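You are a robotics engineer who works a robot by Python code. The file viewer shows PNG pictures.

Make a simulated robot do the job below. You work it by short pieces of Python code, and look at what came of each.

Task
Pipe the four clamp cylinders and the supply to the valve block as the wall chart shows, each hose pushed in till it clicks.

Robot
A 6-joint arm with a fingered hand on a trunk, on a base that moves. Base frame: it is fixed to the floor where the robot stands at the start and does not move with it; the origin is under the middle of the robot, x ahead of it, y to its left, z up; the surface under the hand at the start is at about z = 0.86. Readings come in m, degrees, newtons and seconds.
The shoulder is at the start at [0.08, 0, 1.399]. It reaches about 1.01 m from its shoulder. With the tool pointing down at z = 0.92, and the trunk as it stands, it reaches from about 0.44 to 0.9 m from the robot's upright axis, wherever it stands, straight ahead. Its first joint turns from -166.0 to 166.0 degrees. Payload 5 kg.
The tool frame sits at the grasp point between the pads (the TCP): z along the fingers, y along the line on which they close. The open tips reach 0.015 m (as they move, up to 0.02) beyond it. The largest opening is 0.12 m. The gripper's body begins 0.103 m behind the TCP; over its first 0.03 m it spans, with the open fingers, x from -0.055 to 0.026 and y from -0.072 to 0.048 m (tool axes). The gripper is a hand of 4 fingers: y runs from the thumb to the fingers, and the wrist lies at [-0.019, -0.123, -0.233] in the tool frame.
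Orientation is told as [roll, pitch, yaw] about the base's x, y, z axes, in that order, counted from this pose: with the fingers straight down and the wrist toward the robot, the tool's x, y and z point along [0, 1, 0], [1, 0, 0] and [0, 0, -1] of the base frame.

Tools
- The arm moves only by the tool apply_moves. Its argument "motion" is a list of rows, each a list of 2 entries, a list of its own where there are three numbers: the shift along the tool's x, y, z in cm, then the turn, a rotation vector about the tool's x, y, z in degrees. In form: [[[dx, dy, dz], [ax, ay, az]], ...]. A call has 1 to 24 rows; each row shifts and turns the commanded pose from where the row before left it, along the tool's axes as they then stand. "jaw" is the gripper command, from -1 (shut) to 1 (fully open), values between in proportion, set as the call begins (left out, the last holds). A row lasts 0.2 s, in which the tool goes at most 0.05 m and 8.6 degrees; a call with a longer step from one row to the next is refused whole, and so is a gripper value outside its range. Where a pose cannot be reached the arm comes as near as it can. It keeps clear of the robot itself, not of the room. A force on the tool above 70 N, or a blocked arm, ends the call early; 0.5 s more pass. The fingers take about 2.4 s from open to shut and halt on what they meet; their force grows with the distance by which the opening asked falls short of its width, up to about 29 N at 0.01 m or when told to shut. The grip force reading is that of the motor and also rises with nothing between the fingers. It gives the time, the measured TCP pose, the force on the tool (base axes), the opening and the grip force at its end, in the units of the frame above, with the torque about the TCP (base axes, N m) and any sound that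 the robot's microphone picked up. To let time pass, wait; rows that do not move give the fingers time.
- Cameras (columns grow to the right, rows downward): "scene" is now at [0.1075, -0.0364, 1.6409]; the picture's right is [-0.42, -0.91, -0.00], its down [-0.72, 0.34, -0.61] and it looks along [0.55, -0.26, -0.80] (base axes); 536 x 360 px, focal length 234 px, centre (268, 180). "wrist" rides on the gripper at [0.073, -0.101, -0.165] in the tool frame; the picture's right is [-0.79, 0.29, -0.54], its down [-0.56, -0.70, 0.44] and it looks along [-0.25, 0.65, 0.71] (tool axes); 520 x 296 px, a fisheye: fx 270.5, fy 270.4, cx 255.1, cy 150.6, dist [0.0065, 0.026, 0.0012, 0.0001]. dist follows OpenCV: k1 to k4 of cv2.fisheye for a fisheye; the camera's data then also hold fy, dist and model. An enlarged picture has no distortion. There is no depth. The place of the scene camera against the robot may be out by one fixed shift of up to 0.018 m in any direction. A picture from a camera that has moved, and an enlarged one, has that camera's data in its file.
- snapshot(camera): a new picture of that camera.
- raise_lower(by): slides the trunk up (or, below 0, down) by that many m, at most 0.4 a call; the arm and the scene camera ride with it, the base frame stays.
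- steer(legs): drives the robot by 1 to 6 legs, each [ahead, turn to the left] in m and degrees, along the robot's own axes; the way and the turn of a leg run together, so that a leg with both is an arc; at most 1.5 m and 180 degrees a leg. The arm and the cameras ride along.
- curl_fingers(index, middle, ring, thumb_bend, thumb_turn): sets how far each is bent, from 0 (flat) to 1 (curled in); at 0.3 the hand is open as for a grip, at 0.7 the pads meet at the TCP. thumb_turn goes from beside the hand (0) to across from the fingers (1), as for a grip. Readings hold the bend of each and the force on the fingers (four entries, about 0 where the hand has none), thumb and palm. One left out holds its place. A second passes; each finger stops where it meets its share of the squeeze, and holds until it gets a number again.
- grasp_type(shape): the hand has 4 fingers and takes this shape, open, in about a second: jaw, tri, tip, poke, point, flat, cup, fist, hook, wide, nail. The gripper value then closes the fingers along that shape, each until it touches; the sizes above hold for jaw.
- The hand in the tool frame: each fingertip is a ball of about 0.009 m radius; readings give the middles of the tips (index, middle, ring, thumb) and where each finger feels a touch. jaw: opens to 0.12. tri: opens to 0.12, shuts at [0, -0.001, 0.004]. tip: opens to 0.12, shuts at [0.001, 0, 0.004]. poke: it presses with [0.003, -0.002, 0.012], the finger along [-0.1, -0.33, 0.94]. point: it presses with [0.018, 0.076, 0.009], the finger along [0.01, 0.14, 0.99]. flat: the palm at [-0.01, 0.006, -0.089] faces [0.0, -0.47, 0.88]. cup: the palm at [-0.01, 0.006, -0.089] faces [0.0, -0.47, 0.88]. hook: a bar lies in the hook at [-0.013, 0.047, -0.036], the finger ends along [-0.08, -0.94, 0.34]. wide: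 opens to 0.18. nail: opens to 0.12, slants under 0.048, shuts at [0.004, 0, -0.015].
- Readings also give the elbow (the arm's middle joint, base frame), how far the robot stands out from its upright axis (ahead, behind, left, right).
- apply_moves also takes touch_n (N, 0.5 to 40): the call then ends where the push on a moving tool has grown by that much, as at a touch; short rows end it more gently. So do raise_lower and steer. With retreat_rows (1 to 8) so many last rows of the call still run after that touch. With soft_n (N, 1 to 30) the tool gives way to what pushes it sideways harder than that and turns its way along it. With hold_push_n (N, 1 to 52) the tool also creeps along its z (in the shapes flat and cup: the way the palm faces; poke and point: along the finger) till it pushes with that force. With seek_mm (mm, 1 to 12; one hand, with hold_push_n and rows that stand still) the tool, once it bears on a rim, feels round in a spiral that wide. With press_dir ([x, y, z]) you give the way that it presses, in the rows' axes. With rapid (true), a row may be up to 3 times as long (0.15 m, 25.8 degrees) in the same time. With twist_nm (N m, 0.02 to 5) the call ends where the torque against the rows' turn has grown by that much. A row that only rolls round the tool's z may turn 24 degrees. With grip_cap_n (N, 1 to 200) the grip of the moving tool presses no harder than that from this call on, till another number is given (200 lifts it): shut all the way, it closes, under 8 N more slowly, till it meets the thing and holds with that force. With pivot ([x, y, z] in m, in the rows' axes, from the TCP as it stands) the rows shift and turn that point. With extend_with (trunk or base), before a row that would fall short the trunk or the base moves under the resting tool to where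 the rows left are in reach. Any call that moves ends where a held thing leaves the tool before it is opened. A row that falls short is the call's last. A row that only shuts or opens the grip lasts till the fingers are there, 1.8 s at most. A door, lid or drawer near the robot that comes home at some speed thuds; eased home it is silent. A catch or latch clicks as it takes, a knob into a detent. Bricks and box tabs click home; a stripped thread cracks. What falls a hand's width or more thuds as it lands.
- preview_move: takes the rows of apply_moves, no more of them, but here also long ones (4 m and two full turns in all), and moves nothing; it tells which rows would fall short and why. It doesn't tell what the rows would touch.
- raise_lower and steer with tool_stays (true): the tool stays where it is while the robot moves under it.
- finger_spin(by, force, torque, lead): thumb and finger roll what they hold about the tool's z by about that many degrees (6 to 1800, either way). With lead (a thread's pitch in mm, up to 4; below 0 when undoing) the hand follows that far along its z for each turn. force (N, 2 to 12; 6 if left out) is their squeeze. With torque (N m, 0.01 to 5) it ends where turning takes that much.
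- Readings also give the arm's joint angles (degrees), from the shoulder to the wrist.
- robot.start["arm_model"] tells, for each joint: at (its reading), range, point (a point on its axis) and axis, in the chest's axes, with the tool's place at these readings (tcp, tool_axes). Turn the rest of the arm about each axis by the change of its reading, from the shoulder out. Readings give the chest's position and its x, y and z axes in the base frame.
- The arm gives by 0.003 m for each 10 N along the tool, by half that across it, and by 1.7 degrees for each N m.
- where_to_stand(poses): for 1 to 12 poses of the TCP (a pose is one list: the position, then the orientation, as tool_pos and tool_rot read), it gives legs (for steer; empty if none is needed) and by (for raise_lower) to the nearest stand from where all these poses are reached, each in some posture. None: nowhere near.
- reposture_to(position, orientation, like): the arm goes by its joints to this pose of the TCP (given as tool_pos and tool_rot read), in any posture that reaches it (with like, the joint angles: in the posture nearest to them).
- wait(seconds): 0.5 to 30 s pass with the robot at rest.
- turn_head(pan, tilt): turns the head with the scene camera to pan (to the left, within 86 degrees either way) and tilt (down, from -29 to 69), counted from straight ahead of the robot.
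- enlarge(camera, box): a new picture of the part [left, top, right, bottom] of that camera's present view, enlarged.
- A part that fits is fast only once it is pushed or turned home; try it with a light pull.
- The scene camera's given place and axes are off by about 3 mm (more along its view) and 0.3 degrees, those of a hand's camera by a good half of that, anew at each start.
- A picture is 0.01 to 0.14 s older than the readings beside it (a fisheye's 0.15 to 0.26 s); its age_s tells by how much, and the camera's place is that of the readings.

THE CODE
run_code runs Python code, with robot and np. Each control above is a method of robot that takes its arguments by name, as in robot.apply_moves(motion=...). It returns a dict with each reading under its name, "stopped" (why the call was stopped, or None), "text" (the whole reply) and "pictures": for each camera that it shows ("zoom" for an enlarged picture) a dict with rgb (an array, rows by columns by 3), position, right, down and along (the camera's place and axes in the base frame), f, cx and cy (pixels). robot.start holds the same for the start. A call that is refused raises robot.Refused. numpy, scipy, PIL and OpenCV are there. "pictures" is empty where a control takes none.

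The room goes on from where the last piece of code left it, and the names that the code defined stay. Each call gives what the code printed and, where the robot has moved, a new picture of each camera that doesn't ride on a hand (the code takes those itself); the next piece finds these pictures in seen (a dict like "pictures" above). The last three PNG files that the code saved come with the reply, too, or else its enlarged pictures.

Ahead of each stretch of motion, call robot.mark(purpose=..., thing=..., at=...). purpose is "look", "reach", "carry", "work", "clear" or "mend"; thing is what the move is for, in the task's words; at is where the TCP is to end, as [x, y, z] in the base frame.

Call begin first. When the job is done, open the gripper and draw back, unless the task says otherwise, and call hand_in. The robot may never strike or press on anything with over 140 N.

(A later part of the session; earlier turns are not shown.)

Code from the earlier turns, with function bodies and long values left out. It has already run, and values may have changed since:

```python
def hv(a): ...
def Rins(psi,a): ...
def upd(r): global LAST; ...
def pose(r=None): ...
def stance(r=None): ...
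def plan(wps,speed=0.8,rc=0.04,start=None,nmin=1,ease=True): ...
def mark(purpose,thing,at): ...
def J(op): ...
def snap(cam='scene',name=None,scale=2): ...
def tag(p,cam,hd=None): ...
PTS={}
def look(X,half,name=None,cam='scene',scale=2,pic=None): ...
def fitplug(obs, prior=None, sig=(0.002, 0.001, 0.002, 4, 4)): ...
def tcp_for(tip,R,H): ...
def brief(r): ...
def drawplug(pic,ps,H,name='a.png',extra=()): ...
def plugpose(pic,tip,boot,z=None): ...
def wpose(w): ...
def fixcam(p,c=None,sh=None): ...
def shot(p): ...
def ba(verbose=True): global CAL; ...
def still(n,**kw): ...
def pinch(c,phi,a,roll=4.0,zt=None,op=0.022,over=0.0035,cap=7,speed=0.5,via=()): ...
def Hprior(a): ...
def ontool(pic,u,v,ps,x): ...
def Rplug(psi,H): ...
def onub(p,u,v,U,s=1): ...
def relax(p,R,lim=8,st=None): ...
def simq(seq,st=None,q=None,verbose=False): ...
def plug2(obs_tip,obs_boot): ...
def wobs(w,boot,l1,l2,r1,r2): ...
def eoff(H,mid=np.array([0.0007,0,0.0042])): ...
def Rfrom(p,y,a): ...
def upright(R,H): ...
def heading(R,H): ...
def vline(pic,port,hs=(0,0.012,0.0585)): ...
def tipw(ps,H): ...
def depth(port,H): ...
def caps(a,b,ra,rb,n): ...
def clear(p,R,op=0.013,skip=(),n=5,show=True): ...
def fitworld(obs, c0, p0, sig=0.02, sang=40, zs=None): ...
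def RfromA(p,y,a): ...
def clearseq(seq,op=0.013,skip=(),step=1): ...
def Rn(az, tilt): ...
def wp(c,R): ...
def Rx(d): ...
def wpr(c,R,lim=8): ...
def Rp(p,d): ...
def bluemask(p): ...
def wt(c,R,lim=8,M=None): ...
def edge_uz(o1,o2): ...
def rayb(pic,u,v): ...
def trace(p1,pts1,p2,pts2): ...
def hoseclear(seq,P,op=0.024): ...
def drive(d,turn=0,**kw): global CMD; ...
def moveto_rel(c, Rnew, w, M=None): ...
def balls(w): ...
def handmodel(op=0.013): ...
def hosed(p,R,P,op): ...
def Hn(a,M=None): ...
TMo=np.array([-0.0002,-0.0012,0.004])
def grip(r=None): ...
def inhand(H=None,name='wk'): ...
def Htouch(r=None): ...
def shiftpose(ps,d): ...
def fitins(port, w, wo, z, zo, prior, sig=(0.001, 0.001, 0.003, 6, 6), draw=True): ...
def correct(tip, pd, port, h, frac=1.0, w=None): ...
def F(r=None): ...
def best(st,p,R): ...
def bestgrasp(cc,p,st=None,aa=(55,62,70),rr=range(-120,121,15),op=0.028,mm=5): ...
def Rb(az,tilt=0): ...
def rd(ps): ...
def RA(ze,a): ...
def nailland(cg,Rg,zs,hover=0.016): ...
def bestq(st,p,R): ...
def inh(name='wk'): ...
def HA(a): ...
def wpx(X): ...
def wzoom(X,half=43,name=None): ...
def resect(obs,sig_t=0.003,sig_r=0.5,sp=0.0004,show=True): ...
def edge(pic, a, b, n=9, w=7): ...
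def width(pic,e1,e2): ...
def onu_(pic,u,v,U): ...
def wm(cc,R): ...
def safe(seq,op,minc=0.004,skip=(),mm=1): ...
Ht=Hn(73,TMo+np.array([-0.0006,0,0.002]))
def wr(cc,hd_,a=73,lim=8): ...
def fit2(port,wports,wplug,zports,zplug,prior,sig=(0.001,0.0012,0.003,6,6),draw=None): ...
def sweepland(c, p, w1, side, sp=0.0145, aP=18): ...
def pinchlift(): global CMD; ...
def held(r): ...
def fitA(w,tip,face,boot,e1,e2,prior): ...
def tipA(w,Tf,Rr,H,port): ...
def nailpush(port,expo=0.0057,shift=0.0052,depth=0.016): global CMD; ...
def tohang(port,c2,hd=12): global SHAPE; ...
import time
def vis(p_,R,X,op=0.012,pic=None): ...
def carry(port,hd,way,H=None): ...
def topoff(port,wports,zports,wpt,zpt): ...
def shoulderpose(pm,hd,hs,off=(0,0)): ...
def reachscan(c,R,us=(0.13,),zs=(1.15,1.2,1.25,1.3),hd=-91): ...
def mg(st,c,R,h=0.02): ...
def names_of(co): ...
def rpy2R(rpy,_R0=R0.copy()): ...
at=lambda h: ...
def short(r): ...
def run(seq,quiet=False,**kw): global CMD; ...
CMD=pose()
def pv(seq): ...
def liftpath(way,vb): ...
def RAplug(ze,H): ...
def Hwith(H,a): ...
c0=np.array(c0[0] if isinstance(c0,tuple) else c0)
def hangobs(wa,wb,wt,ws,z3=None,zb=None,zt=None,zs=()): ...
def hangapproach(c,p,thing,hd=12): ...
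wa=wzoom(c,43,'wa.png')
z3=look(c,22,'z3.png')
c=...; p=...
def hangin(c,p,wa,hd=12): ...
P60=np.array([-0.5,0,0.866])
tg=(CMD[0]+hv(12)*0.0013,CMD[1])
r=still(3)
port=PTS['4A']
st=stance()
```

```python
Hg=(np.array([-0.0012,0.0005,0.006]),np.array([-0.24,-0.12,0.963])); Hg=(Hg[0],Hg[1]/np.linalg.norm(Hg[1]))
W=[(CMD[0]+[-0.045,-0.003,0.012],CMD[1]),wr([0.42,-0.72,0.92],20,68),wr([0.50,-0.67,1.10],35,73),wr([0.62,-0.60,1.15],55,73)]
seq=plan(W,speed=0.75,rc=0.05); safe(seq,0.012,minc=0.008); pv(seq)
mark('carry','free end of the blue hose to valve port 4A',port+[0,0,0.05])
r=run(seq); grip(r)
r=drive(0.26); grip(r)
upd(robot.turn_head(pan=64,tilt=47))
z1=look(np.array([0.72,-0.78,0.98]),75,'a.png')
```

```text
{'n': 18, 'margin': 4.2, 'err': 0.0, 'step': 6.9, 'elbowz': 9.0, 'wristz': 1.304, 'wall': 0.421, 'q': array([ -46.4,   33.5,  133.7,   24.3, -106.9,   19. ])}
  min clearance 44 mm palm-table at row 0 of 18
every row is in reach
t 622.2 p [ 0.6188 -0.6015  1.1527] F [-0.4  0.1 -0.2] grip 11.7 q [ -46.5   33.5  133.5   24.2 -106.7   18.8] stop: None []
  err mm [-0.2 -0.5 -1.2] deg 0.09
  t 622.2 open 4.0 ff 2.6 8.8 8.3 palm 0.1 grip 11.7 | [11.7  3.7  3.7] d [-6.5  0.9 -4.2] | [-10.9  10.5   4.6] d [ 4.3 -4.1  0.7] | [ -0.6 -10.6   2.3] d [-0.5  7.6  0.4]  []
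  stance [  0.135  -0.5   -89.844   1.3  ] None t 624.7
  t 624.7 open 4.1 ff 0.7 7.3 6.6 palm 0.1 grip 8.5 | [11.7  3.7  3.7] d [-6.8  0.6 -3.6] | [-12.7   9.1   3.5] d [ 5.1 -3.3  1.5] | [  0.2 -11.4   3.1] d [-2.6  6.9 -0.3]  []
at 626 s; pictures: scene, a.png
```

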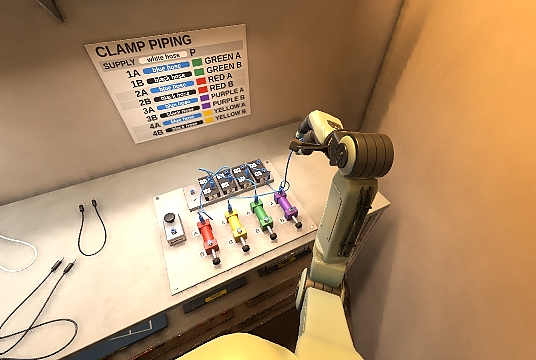

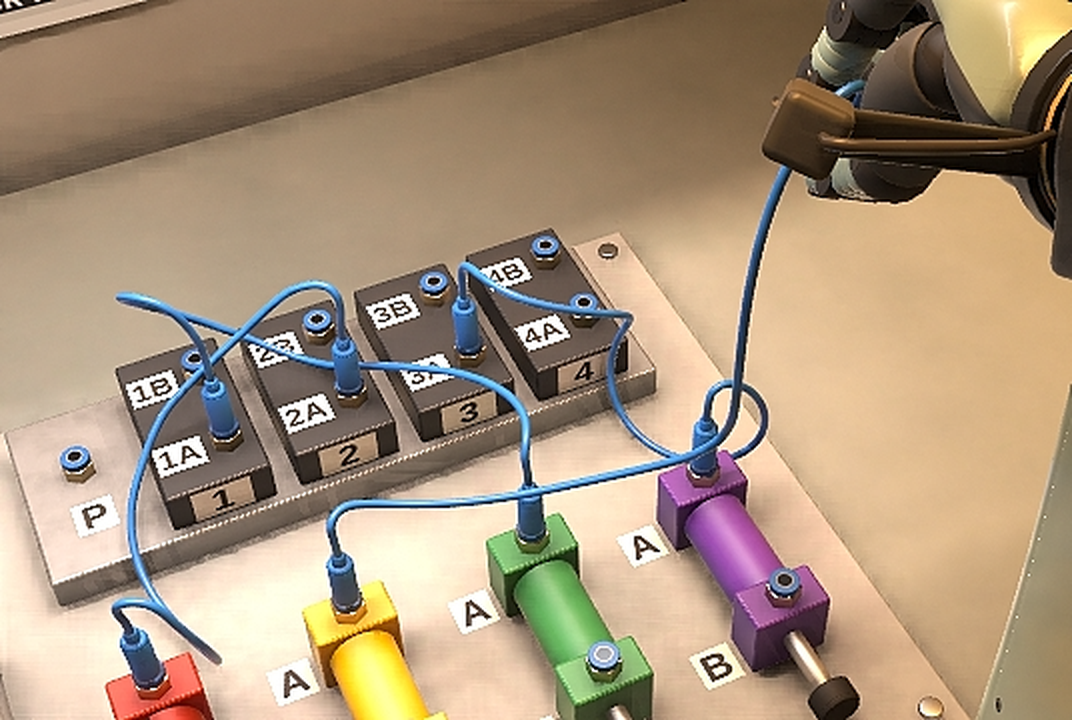

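```python
hd=115; R=Rplug(hd,Hg)
W=[wr([0.72,-0.85,1.15],90,73),wr([0.81,-0.845,1.08],hd,75),(tcp_for(port+[0.014,0,0.04],R,Hg),R),(tcp_for(port+[0,0,0.022],R,Hg),R)]
seq=plan(W,speed=0.65,rc=0.04); safe(seq,0.012,minc=0.008); pv(seq)
r=run(seq+[seq[-1]]); grip(r); time.sleep(0.3)
w4=tag(snap('wrist','w4.png'),'wrist'); wq=wzoom(port+[0,0,0.02],43,'wq.png'); zp=look(port+[0,0,0.025],16,'c.png')
```

```text
{'n': 17, 'margin': 7.9, 'err': 0.0, 'step': 9.9, 'elbowz': 1.088, 'wristz': 1.336, 'wall': 0.319, 'q': array([-54.6,  53.7,  59.7,  44.4, -96.6, -44.1])}
  min clearance 40 mm ttip-4Afit at row 16 of 17
every row is in reach
t 629.5 p [ 0.7962 -0.8413  0.9823] F [-1.4 -0.1  0.9] grip 8.8 q [-54.9  54.5  57.9  44.1 -95.9 -44.7] stop: None []
  err mm [ 2.6 -0.4 -0.2] deg 0.21
  t 629.5 open 4.5 ff 1.4 7.2 6.5 palm 0.0 grip 8.8 | [11.7  3.7  3.7] d [-7.   0.8 -4.3] | [-12.7   9.1   3.5] d [ 5.3 -3.6  0.9] | [  0.2 -11.4   3.1] d [-2.1  7.4  0.4]  []
at 630 s; pictures: scene, w4.png, wq.png, c.png
```

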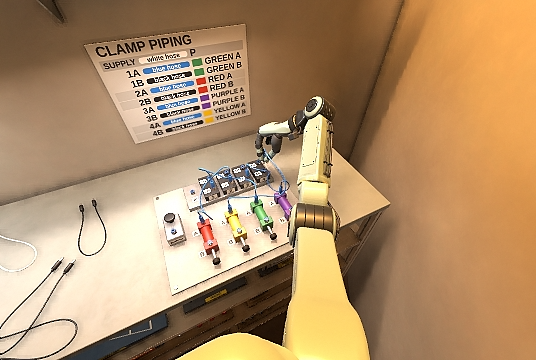

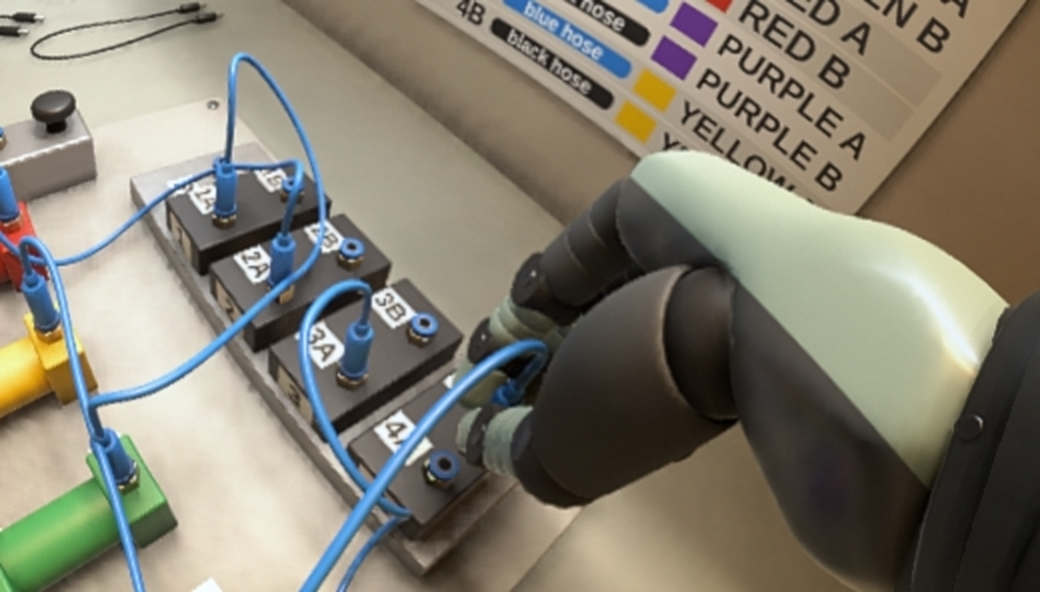

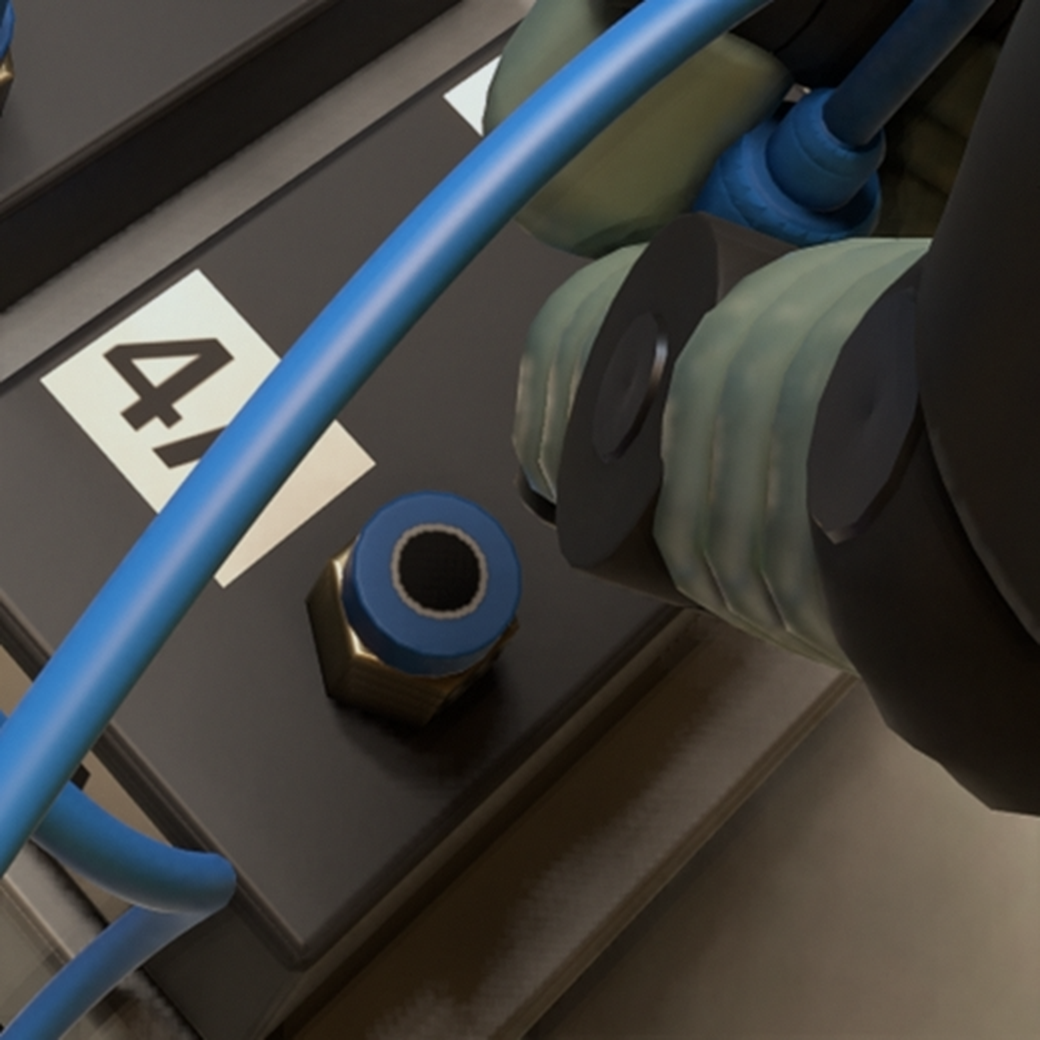

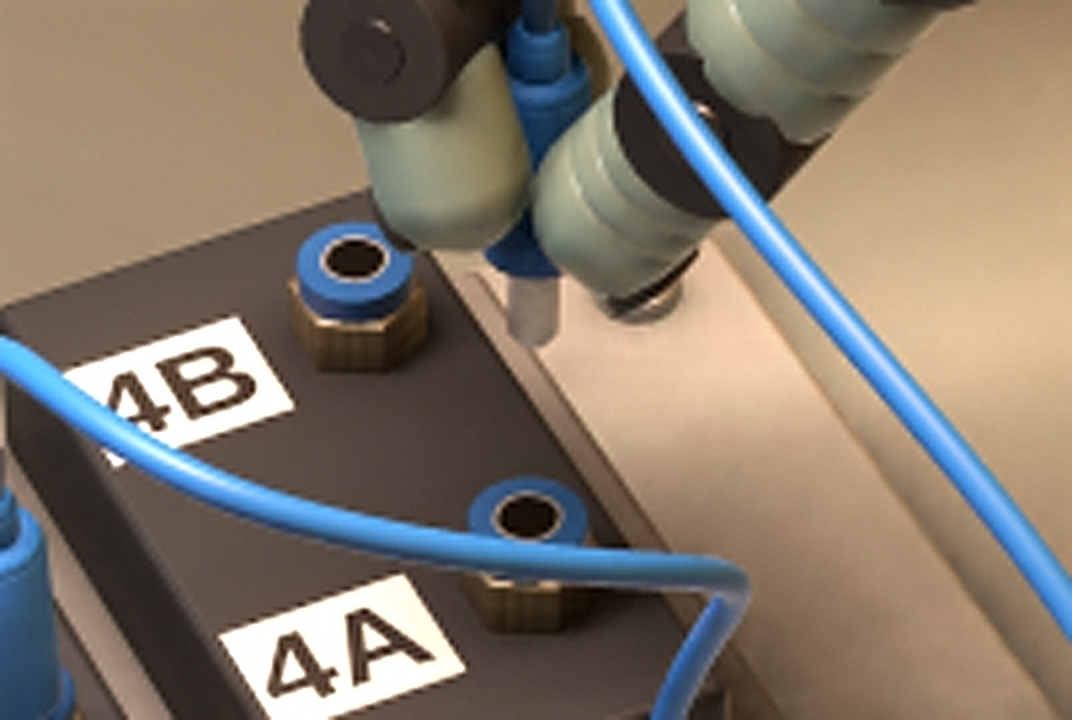

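```python
wports=[(wq,'4A',437,574),(w4,'3B',424,326),(w4,'2B',351,248)]
zports=[(zp,'4A',528,519),(zp,'4B',355,261)]
wplug=[(wq,'pt',846,128,0.0),(wq,'sil',880,200,0.0061)]
zplug=[(zp,'pt',539,32,0.0),(zp,'pt',533,330,0.0465),(zp,'sil',590,85,0.0061),(zp,'sil',485,252,0.0061),(zp,'sil',510,300,0.003),(zp,'sil',559,300,0.003)]
H,tip,pd=fit2(port,wports,wplug,zports,zplug,Hg,sig=(0.0015,0.0015,0.003,8,10),draw=zp)
```

```text
cam shift mm [-1.1 -2.   1.4] sd [1.6 1.5 1.9] rot deg [-0.27 -0.22 -0.06] res [0.4 0.7 0.3]
cam shift mm [-0.3 -0.6 -0. ] sd [1.7 1.6 1.8] rot deg [-0.04  0.02 -0.04] res [0. 0.]
C [-0.0015  0.0018  0.0035] a 77.1 yaw -6.0 maxres 1.4 tip-port [ 4.4 -3.3 25.6] sd [0.9 0.5 0.7] dir [ 0.0042  0.0191 -0.9998]
at 630 s; pictures: zko.png
```

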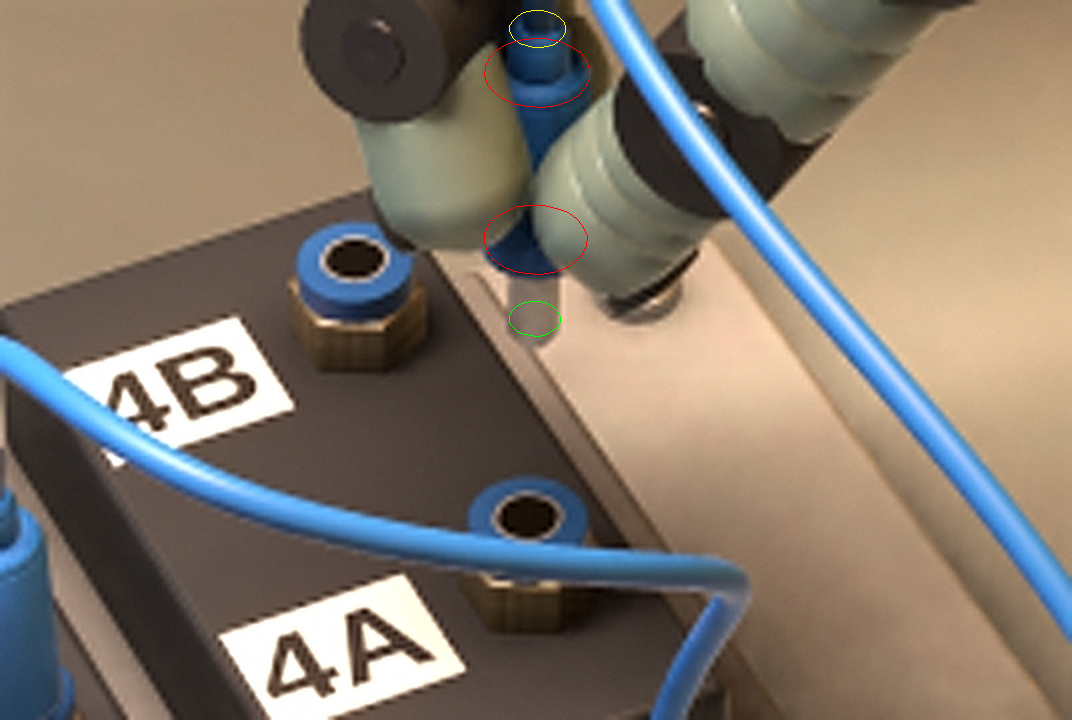

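```python
HH=H; tg=correct(tip,pd,port,0.005); seq=plan([tg],speed=0.25); safe(seq,0.012,minc=0.004)
r=run(seq+[seq[-1]]); grip(r); time.sleep(0.3)
w4=tag(snap('wrist'),'wrist'); wq=wzoom(port+[0,0,0.015],43,'wq.png'); wP=wzoom((PTS['3B']+PTS['2B'])/2,43,'a.png'); zp=look(port+[0,0,0.018],14,'c.png')
```

```text
{'n': 2, 'margin': 18.9, 'err': 0.0, 'step': 2.0, 'elbowz': 1.083, 'wristz': 1.179, 'wall': 0.367, 'q': array([-55. ,  51.4,  61.2,  43.3, -95.8, -44.9])}
  min clearance 20 mm mtip-4Afit at row 1 of 2
t 631.1 p [ 0.7916 -0.8362  0.9613] F [-0.5  0.3 -0.3] grip 8.5 q [-55.2  51.8  60.2  43.  -95.3 -45.4] stop: None []
  err mm [ 2.3  0.8 -0.6] deg 0.21
  t 631.1 open 4.5 ff 1.6 7.1 6.6 palm 0.1 grip 8.5 | [11.7  3.7  3.7] d [-6.7  0.8 -3.7] | [-12.7   9.1   3.5] d [ 5.  -2.3  1.3] | [  0.2 -11.4   3.1] d [-1.8  7.   0.4]  []
at 631 s; pictures: scene, wq.png, a.png, c.png
```

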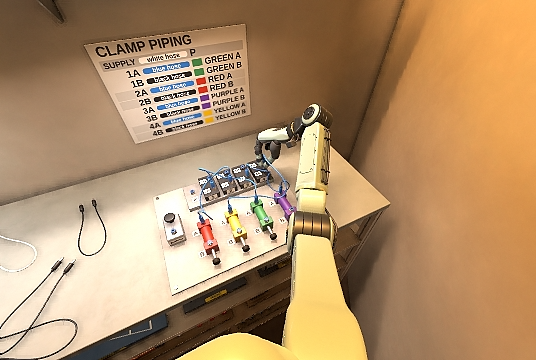

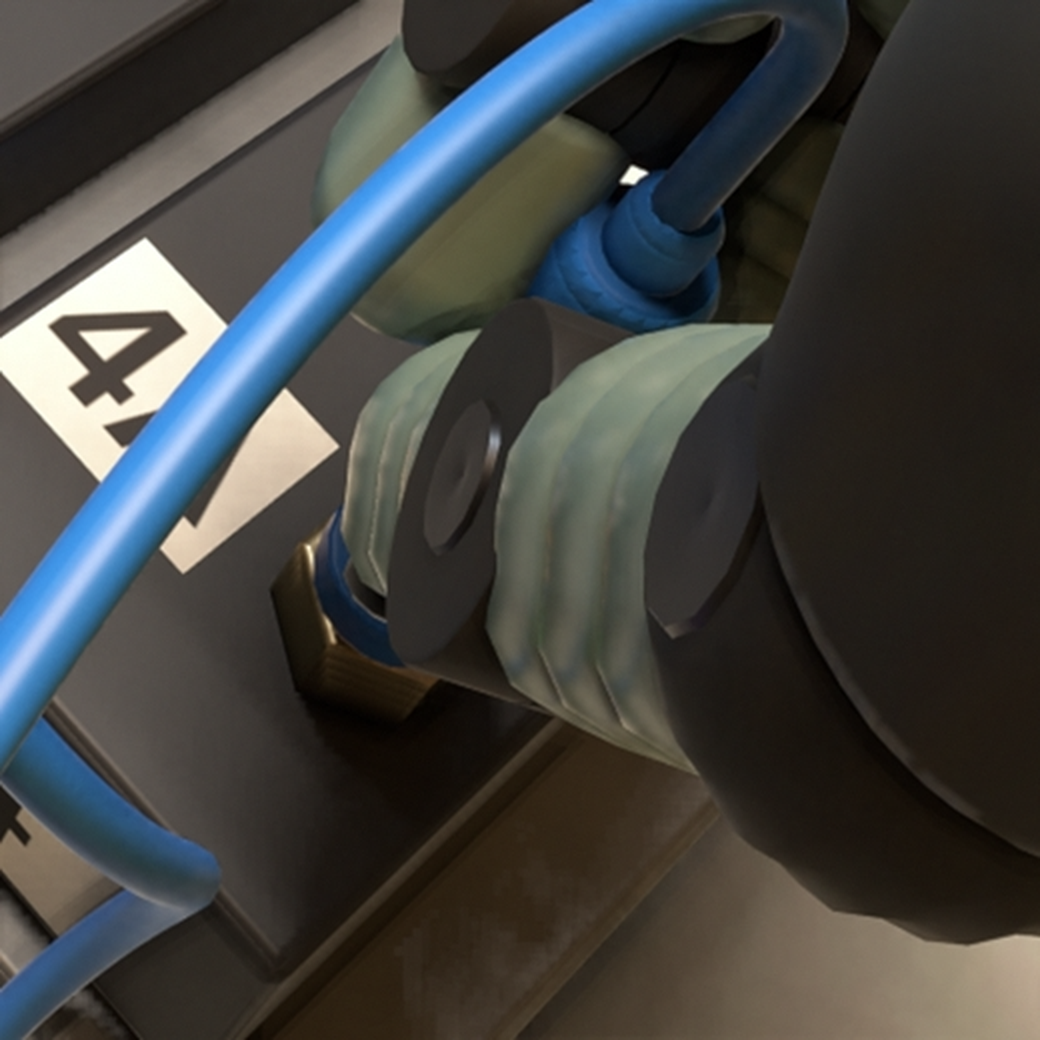

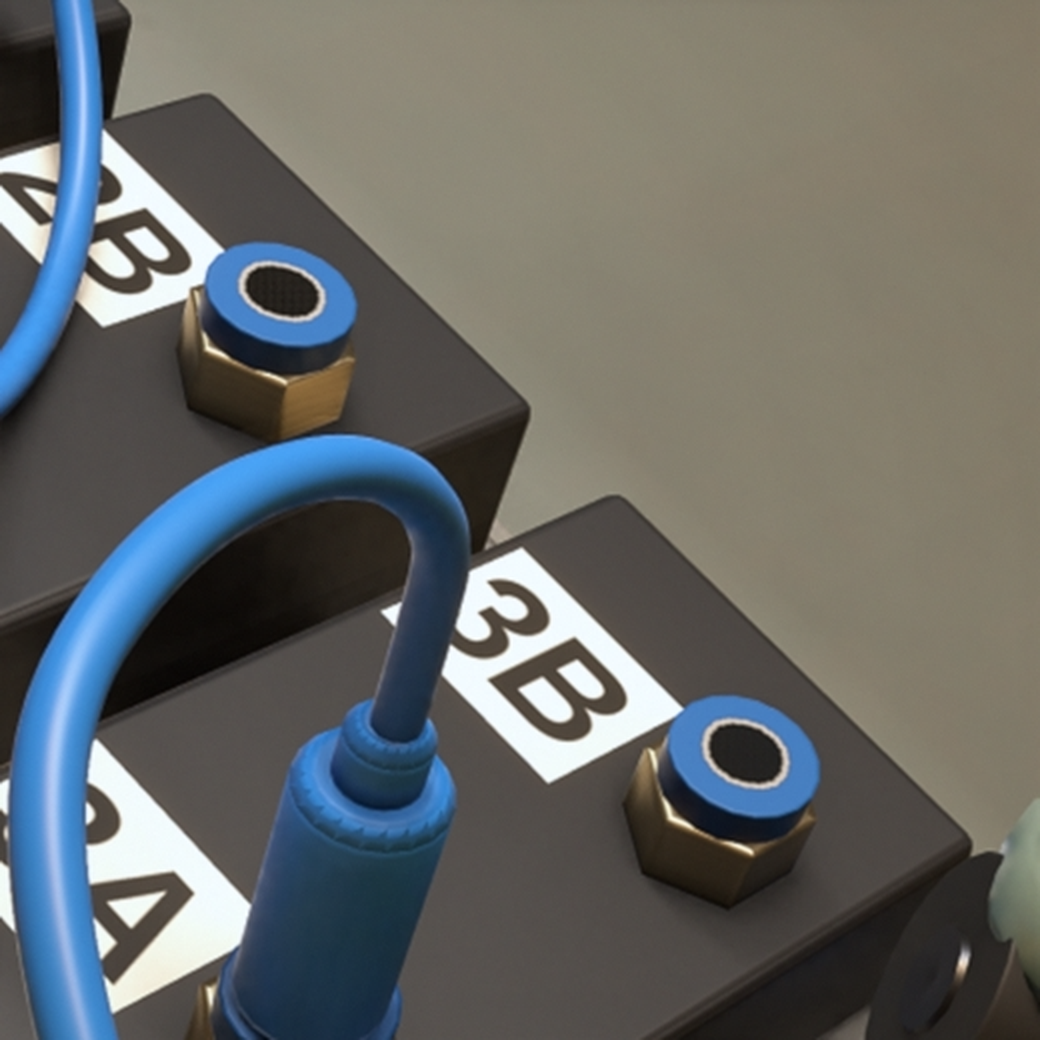

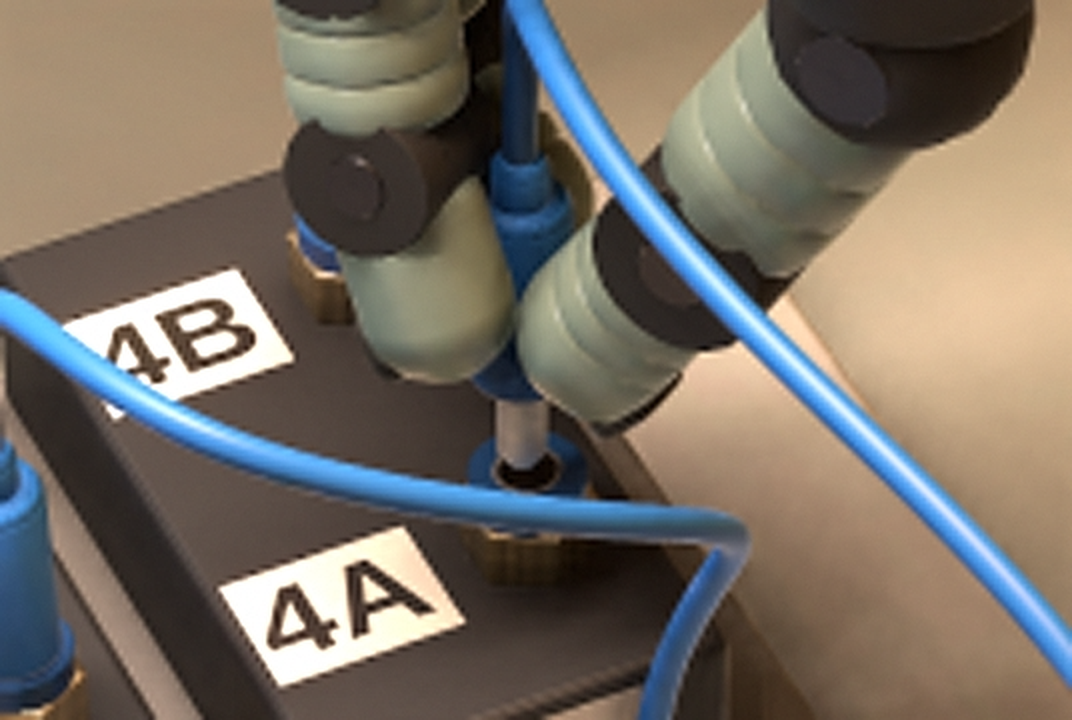

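```python
wports=[(wq,'4A',417,559),(wP,'2B',281,295),(wP,'3B',742,757)]
zports=[(zp,'4A',528,472)]
wplug=[(wq,'pt',682,212,0.0),(wq,'sil',719,290,0.0061)]
zplug=[(zp,'pt',520,163,0.0),(zp,'pt',522,452,0.0465),(zp,'sil',572,215,0.0061),(zp,'sil',473,375,0.0061),(zp,'sil',496,425,0.003),(zp,'sil',549,425,0.003)]
H,tip,pd=fit2(port,wports,wplug,zports,zplug,H,sig=(0.001,0.001,0.002,4,4))
```

```text
cam shift mm [ 0.2 -2.9  1.3] sd [1.5 1.5 1.9] rot deg [-0.16 -0.12 -0.11] res [0.  0.1 0.1]
cam shift mm [-0.3 -0.6  0. ] sd [1.7 1.6 1.8] rot deg [-0.04  0.02 -0.04] res [0.]
C [-0.0018  0.002   0.0046] a 77.8 yaw -6.7 maxres 1.4 tip-port [-0.9  1.   4.5] sd [0.8 0.4 0.7] dir [-0.0137  0.0077 -0.9999]
at 631 s; pictures: none, as the robot has not moved
```

```python
HH=H; tg=correct(tip,pd,port,0.003,frac=0.5)
mark('work','blue hose into valve port 4A',tg[0]+[0,0,-0.02])
z0_=pose()[0][2]
seq=[tg]+[(tg[0]+[0,0,-0.0135*k/6],tg[1]) for k in range(1,7)]
r=run(seq,touch_n=8); grip(r); print(F(r),'tip depth',(z0_-pose()[0][2])-(tip-port)[2])
time.sleep(0.25); zp=look(port+[0,0,0.018],14,'c.png'); w4=tag(snap('wrist'),'wrist'); wq=wzoom(port+[0,0,0.015],43,'wq.png'); wP=wzoom((PTS['3B']+PTS['2B'])/2,43,'a.png')
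```

```text
t 633.0 p [ 0.7912 -0.8396  0.949 ] F [1.1 0.4 5.9] grip 12.2 q [-55.   51.1  59.4  43.2 -93.8 -47.1] stop: None []
  err mm [ 1.2 -1.8  2.1] deg 0.40
  t 633.0 open 4.1 ff 1.8 9.7 9.4 palm 0.0 grip 12.2 | [11.   5.1  4.3] d [-6.3 -0.1 -4.2] | [-11.9  10.2   4.3] d [ 4.8 -3.1  3.3] | [ 0.  -9.1  1.5] d [-1.8  7.   1.5]  []
[1.1 0.4 5.9] tip depth 0.007806722962482193
at 633 s; pictures: scene, c.png, wq.png, a.png
```

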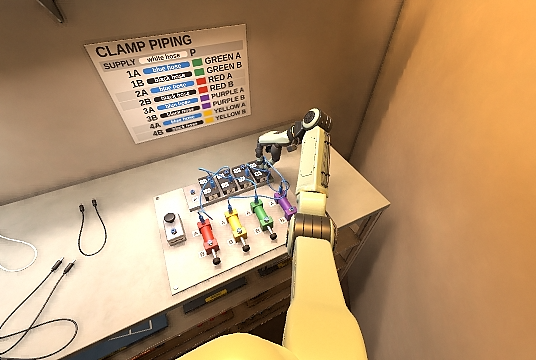

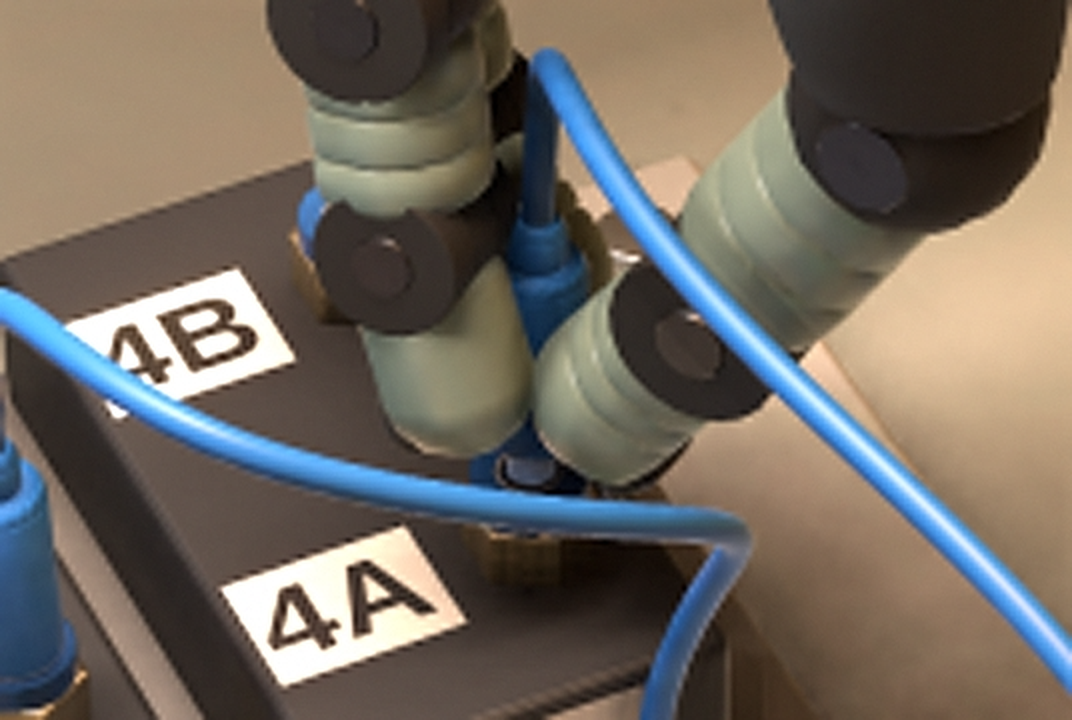

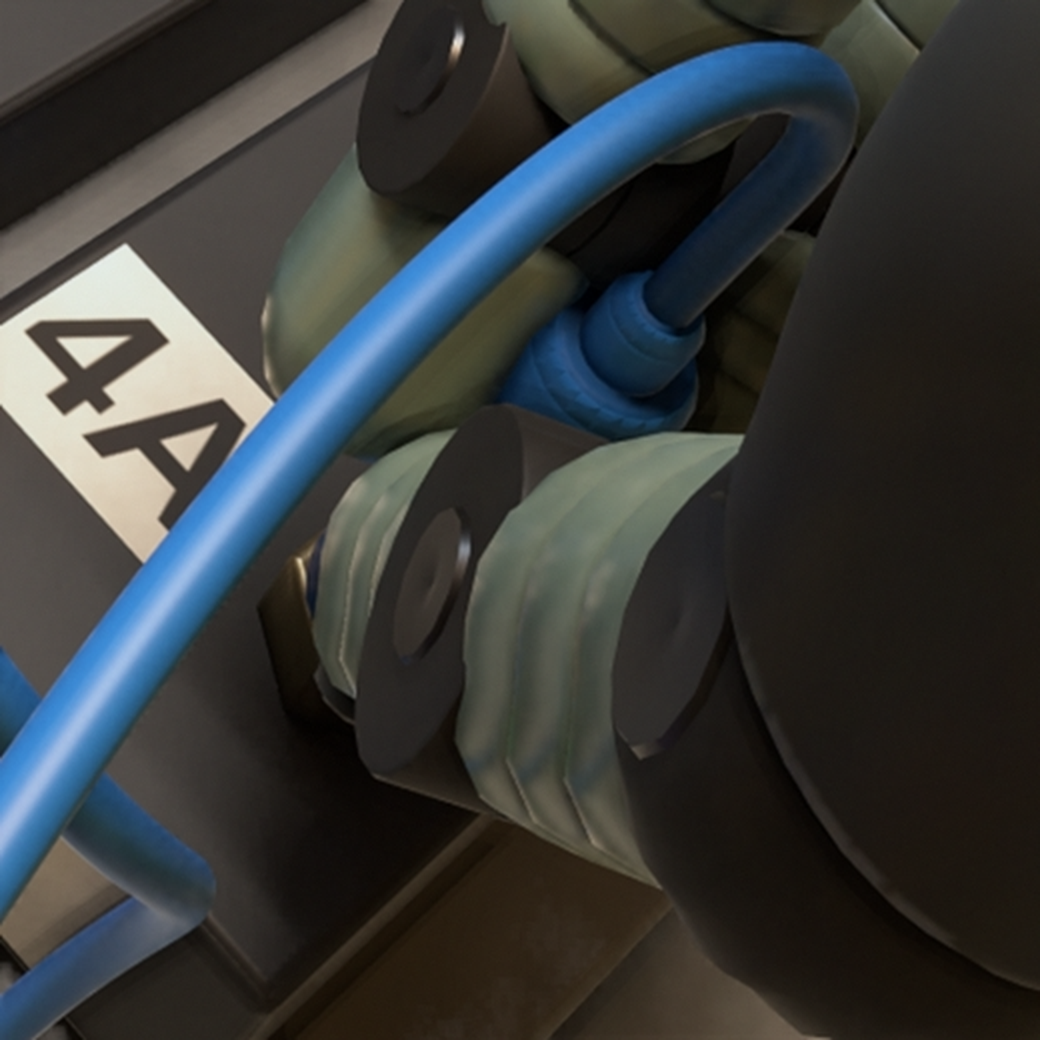

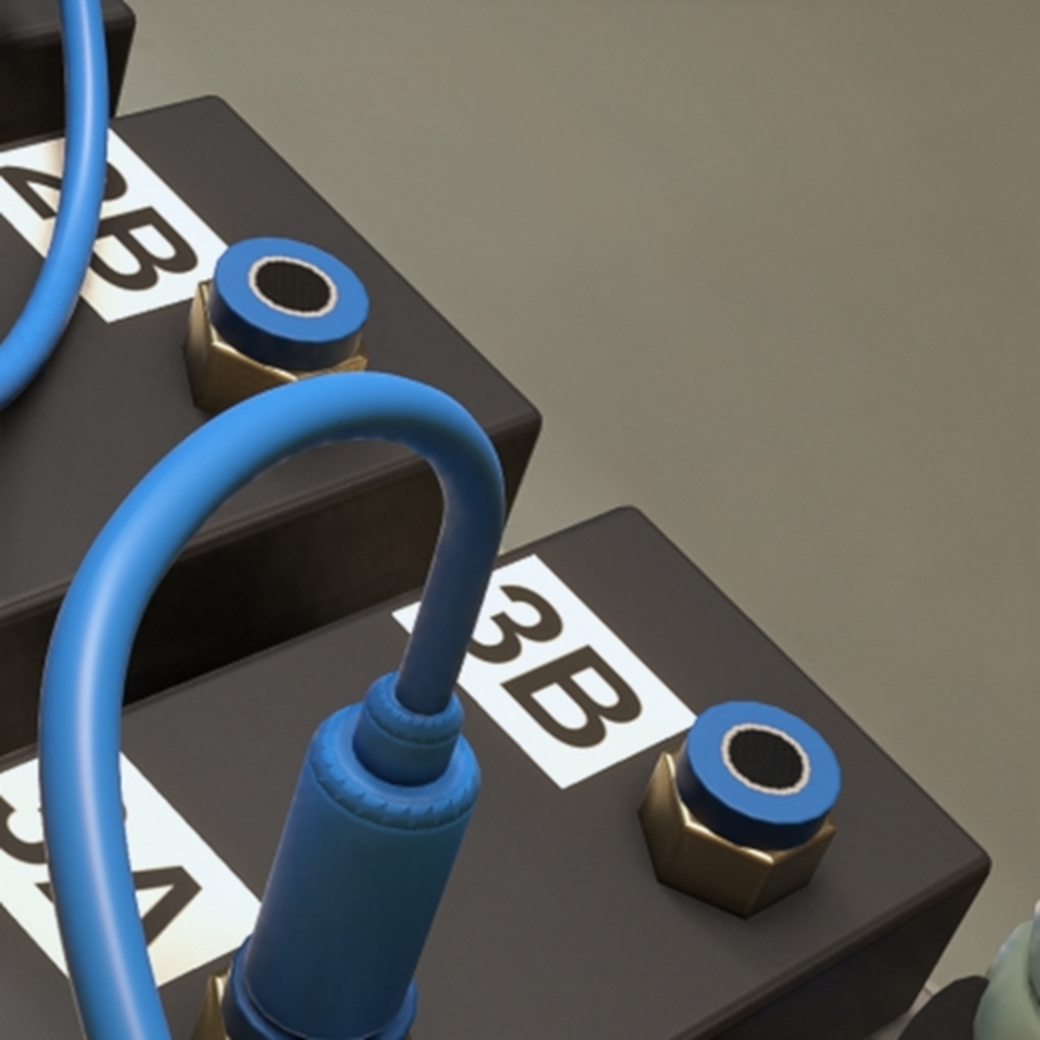

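```python
Tw,Rw=resect([(wP,'2B',291,289),(wP,'3B',763,763)])
pm=port-(Tw(port)-port); print(pm-port)
P_,R_=pose(); print('plug top by hand',P_+R_@(H[0]-H[1]*0.0125)-pm)
GT=np.array([0.0,0.0,0.004])
def overtop(pm,hd,hs=0.033):
    R=Rins(hd,88); tg=(pm+[0,0,hs+0.0115]-R@GT,R)
    pa=pose()[0]; p1=np.array([CMD[0][0],CMD[0][1],pa[2]+0.0005])
    seq=plan([tg],speed=0.3,start=(p1,CMD[1])); safe(seq,0.026,minc=0.004)
    r=run([(p1,CMD[1])]*3,jaw=J(0.026),quiet=True); grip(r)
    r=run(seq+[seq[-1]]); time.sleep(0.3); return r
r=overtop(pm,hd)
zp=look(port+[0,0,0.03],14,'c.png'); w4=tag(snap('wrist'),'wrist'); wq=wzoom(port+[0,0,0.03],43,'wq.png')
```

```text
cam shift mm [ 0.4 -1.8  0.2] sd [2.  1.7 2.1] rot deg [-0.24 -0.05 -0.02] res [0.1 0.1]
[-0.0005  0.0026 -0.0003]
plug top by hand [-0.0002 -0.0018  0.0311]
{'n': 7, 'margin': 17.4, 'err': 0.0, 'step': 2.3, 'elbowz': 1.068, 'wristz': 1.206, 'wall': 0.371, 'q': array([-58.9,  50.3,  70.1,  31.3, -97.6, -44.6])}
  min clearance 14 mm mtip-4Afit at row 0 of 7
  t 634.1 open 24.5 ff 0.0 0.0 0.0 palm 0.1 grip 0.1 | [12.  22.1  5.3] | [-11.5  23.1   3.5] | [  0.1 -20.4   3.3]  []
t 635.8 p [ 0.7948 -0.8389  0.9734] F [ 0.2  0.1 -0.3] grip 0.1 q [-58.9  50.3  69.7  31.4 -97.1 -44.6] stop: None []
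  err mm [ 0.7 -1.3 -0.8] deg 0.58
at 636 s; pictures: scene, c.png, wq.png
```

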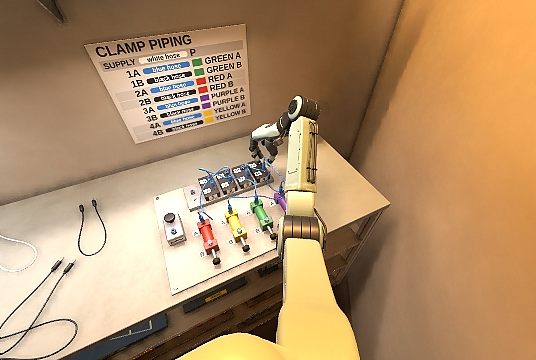

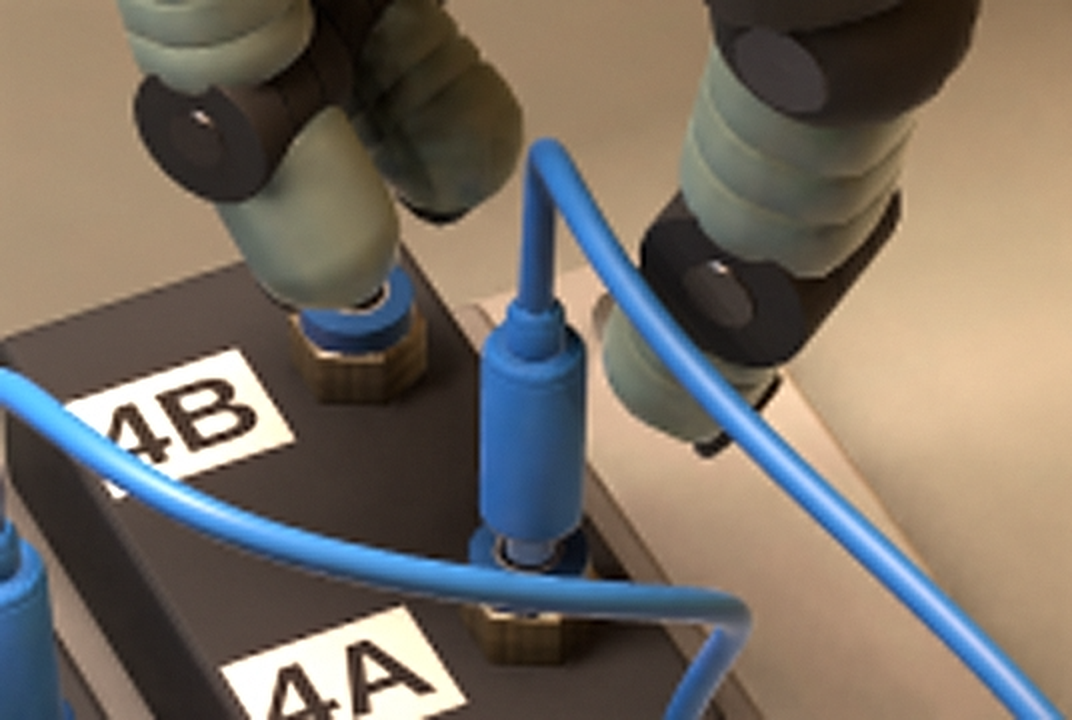

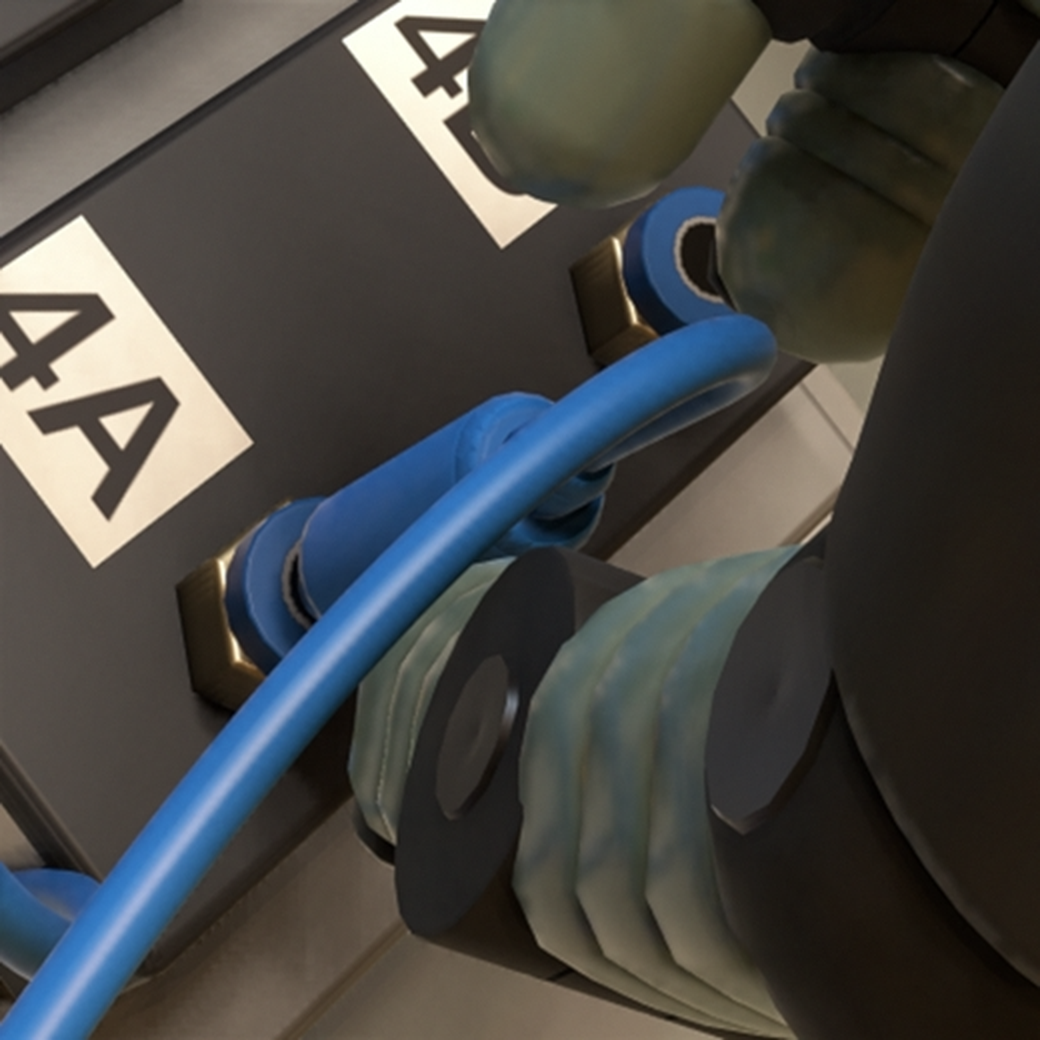

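```python
def toppush(depth=0.022,yld=0.001):
    r=run([CMD]*4,jaw=-1,grip_cap_n=5,quiet=True); grip(r)
    p2=CMD[0].copy(); za=pose()[0][2]; yy=CMD[1][:,1]
    r=run([(p2+[0,0,-depth*t]-yy*yld*max(0,2*t-1),CMD[1]) for t in np.linspace(0,1,11)[1:]],touch_n=24); grip(r); print(F(r),'descended',za-pose()[0][2]); return r
r=toppush()
time.sleep(0.2); zp=look(port+[0,0,0.03],14,'c.png')
```

```text
t 638.1 open 0.0 ff 0.0 0.0 0.1 palm 0.1 grip 4.8 | [11.7  4.   4.7] | [-11.7   2.5   3.6] | [-0.2 -6.7  4. ]  []
t 640.5 p [ 0.7929 -0.8396  0.9638] F [-7.1 -1.6 20.9] grip 5.3 q [-58.7  49.4  69.4  31.5 -95.8 -45.6] stop: None []
  err mm [-0.3 -1.6 11.6] deg 0.79
  t 640.5 open 0.0 ff 8.7 0.0 19.0 palm 0.0 grip 5.3 | [10.7  1.1  4.7] d [-5.2  1.9  2.8] | [-12.    2.8   2.9] | [-1.4 -3.4  2.9] d [1.5 4.6 4.5]  []
[-7.1 -1.6 20.9] descended 0.009500000000000064
at 641 s; pictures: scene, c.png
```

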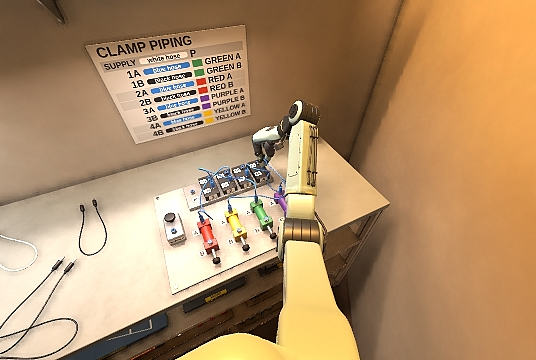

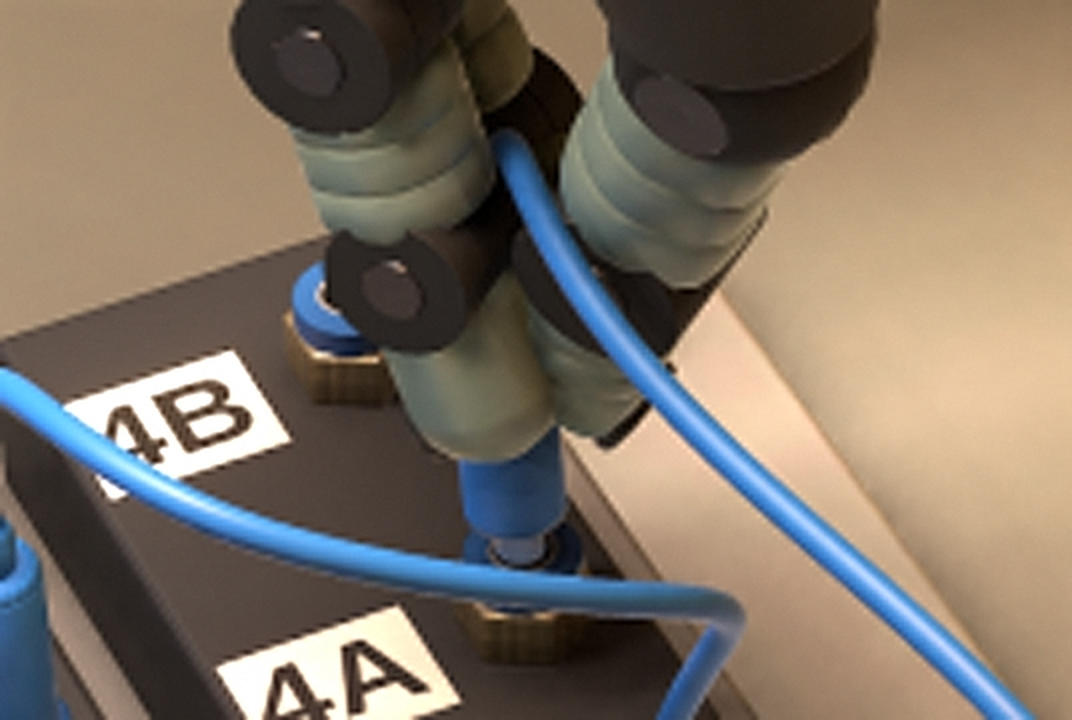

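```python
p2=CMD[0].copy(); za=pose()[0][2]; yh=np.array([0.975,0.22,0])
r=run([(p2-yh*a_+[0,0,-z_],CMD[1]) for a_,z_ in ((0.001,0.0),(0.002,0.0),(0.0028,0.0005),(0.0034,0.0015),(0.0036,0.003),(0.0036,0.0045))],touch_n=8); grip(r); print(F(r),'descended',za-pose()[0][2])
time.sleep(0.2); zp=look(port+[0,0,0.03],14,'c.png')
```

```text
t 642.0 p [ 0.7891 -0.842   0.9569] F [-4.9 -2.2 15.2] grip 5.0 q [-58.4  48.6  69.7  31.6 -95.5 -46.1] stop: None []
  err mm [-0.7 -3.2  9.2] deg 0.76
  t 642.0 open 0.0 ff 16.4 13.3 0.0 palm 0.1 grip 5.0 | [10.3 -1.5  3.9] d [-5.3  5.6 -3.2] | [-12.4   0.5   2.7] d [ 8.1  8.  -0.4] | [-1.6 -5.   3.7]  []
[-4.9 -2.2 15.2] descended 0.006900000000000017
at 642 s; pictures: scene, c.png
```

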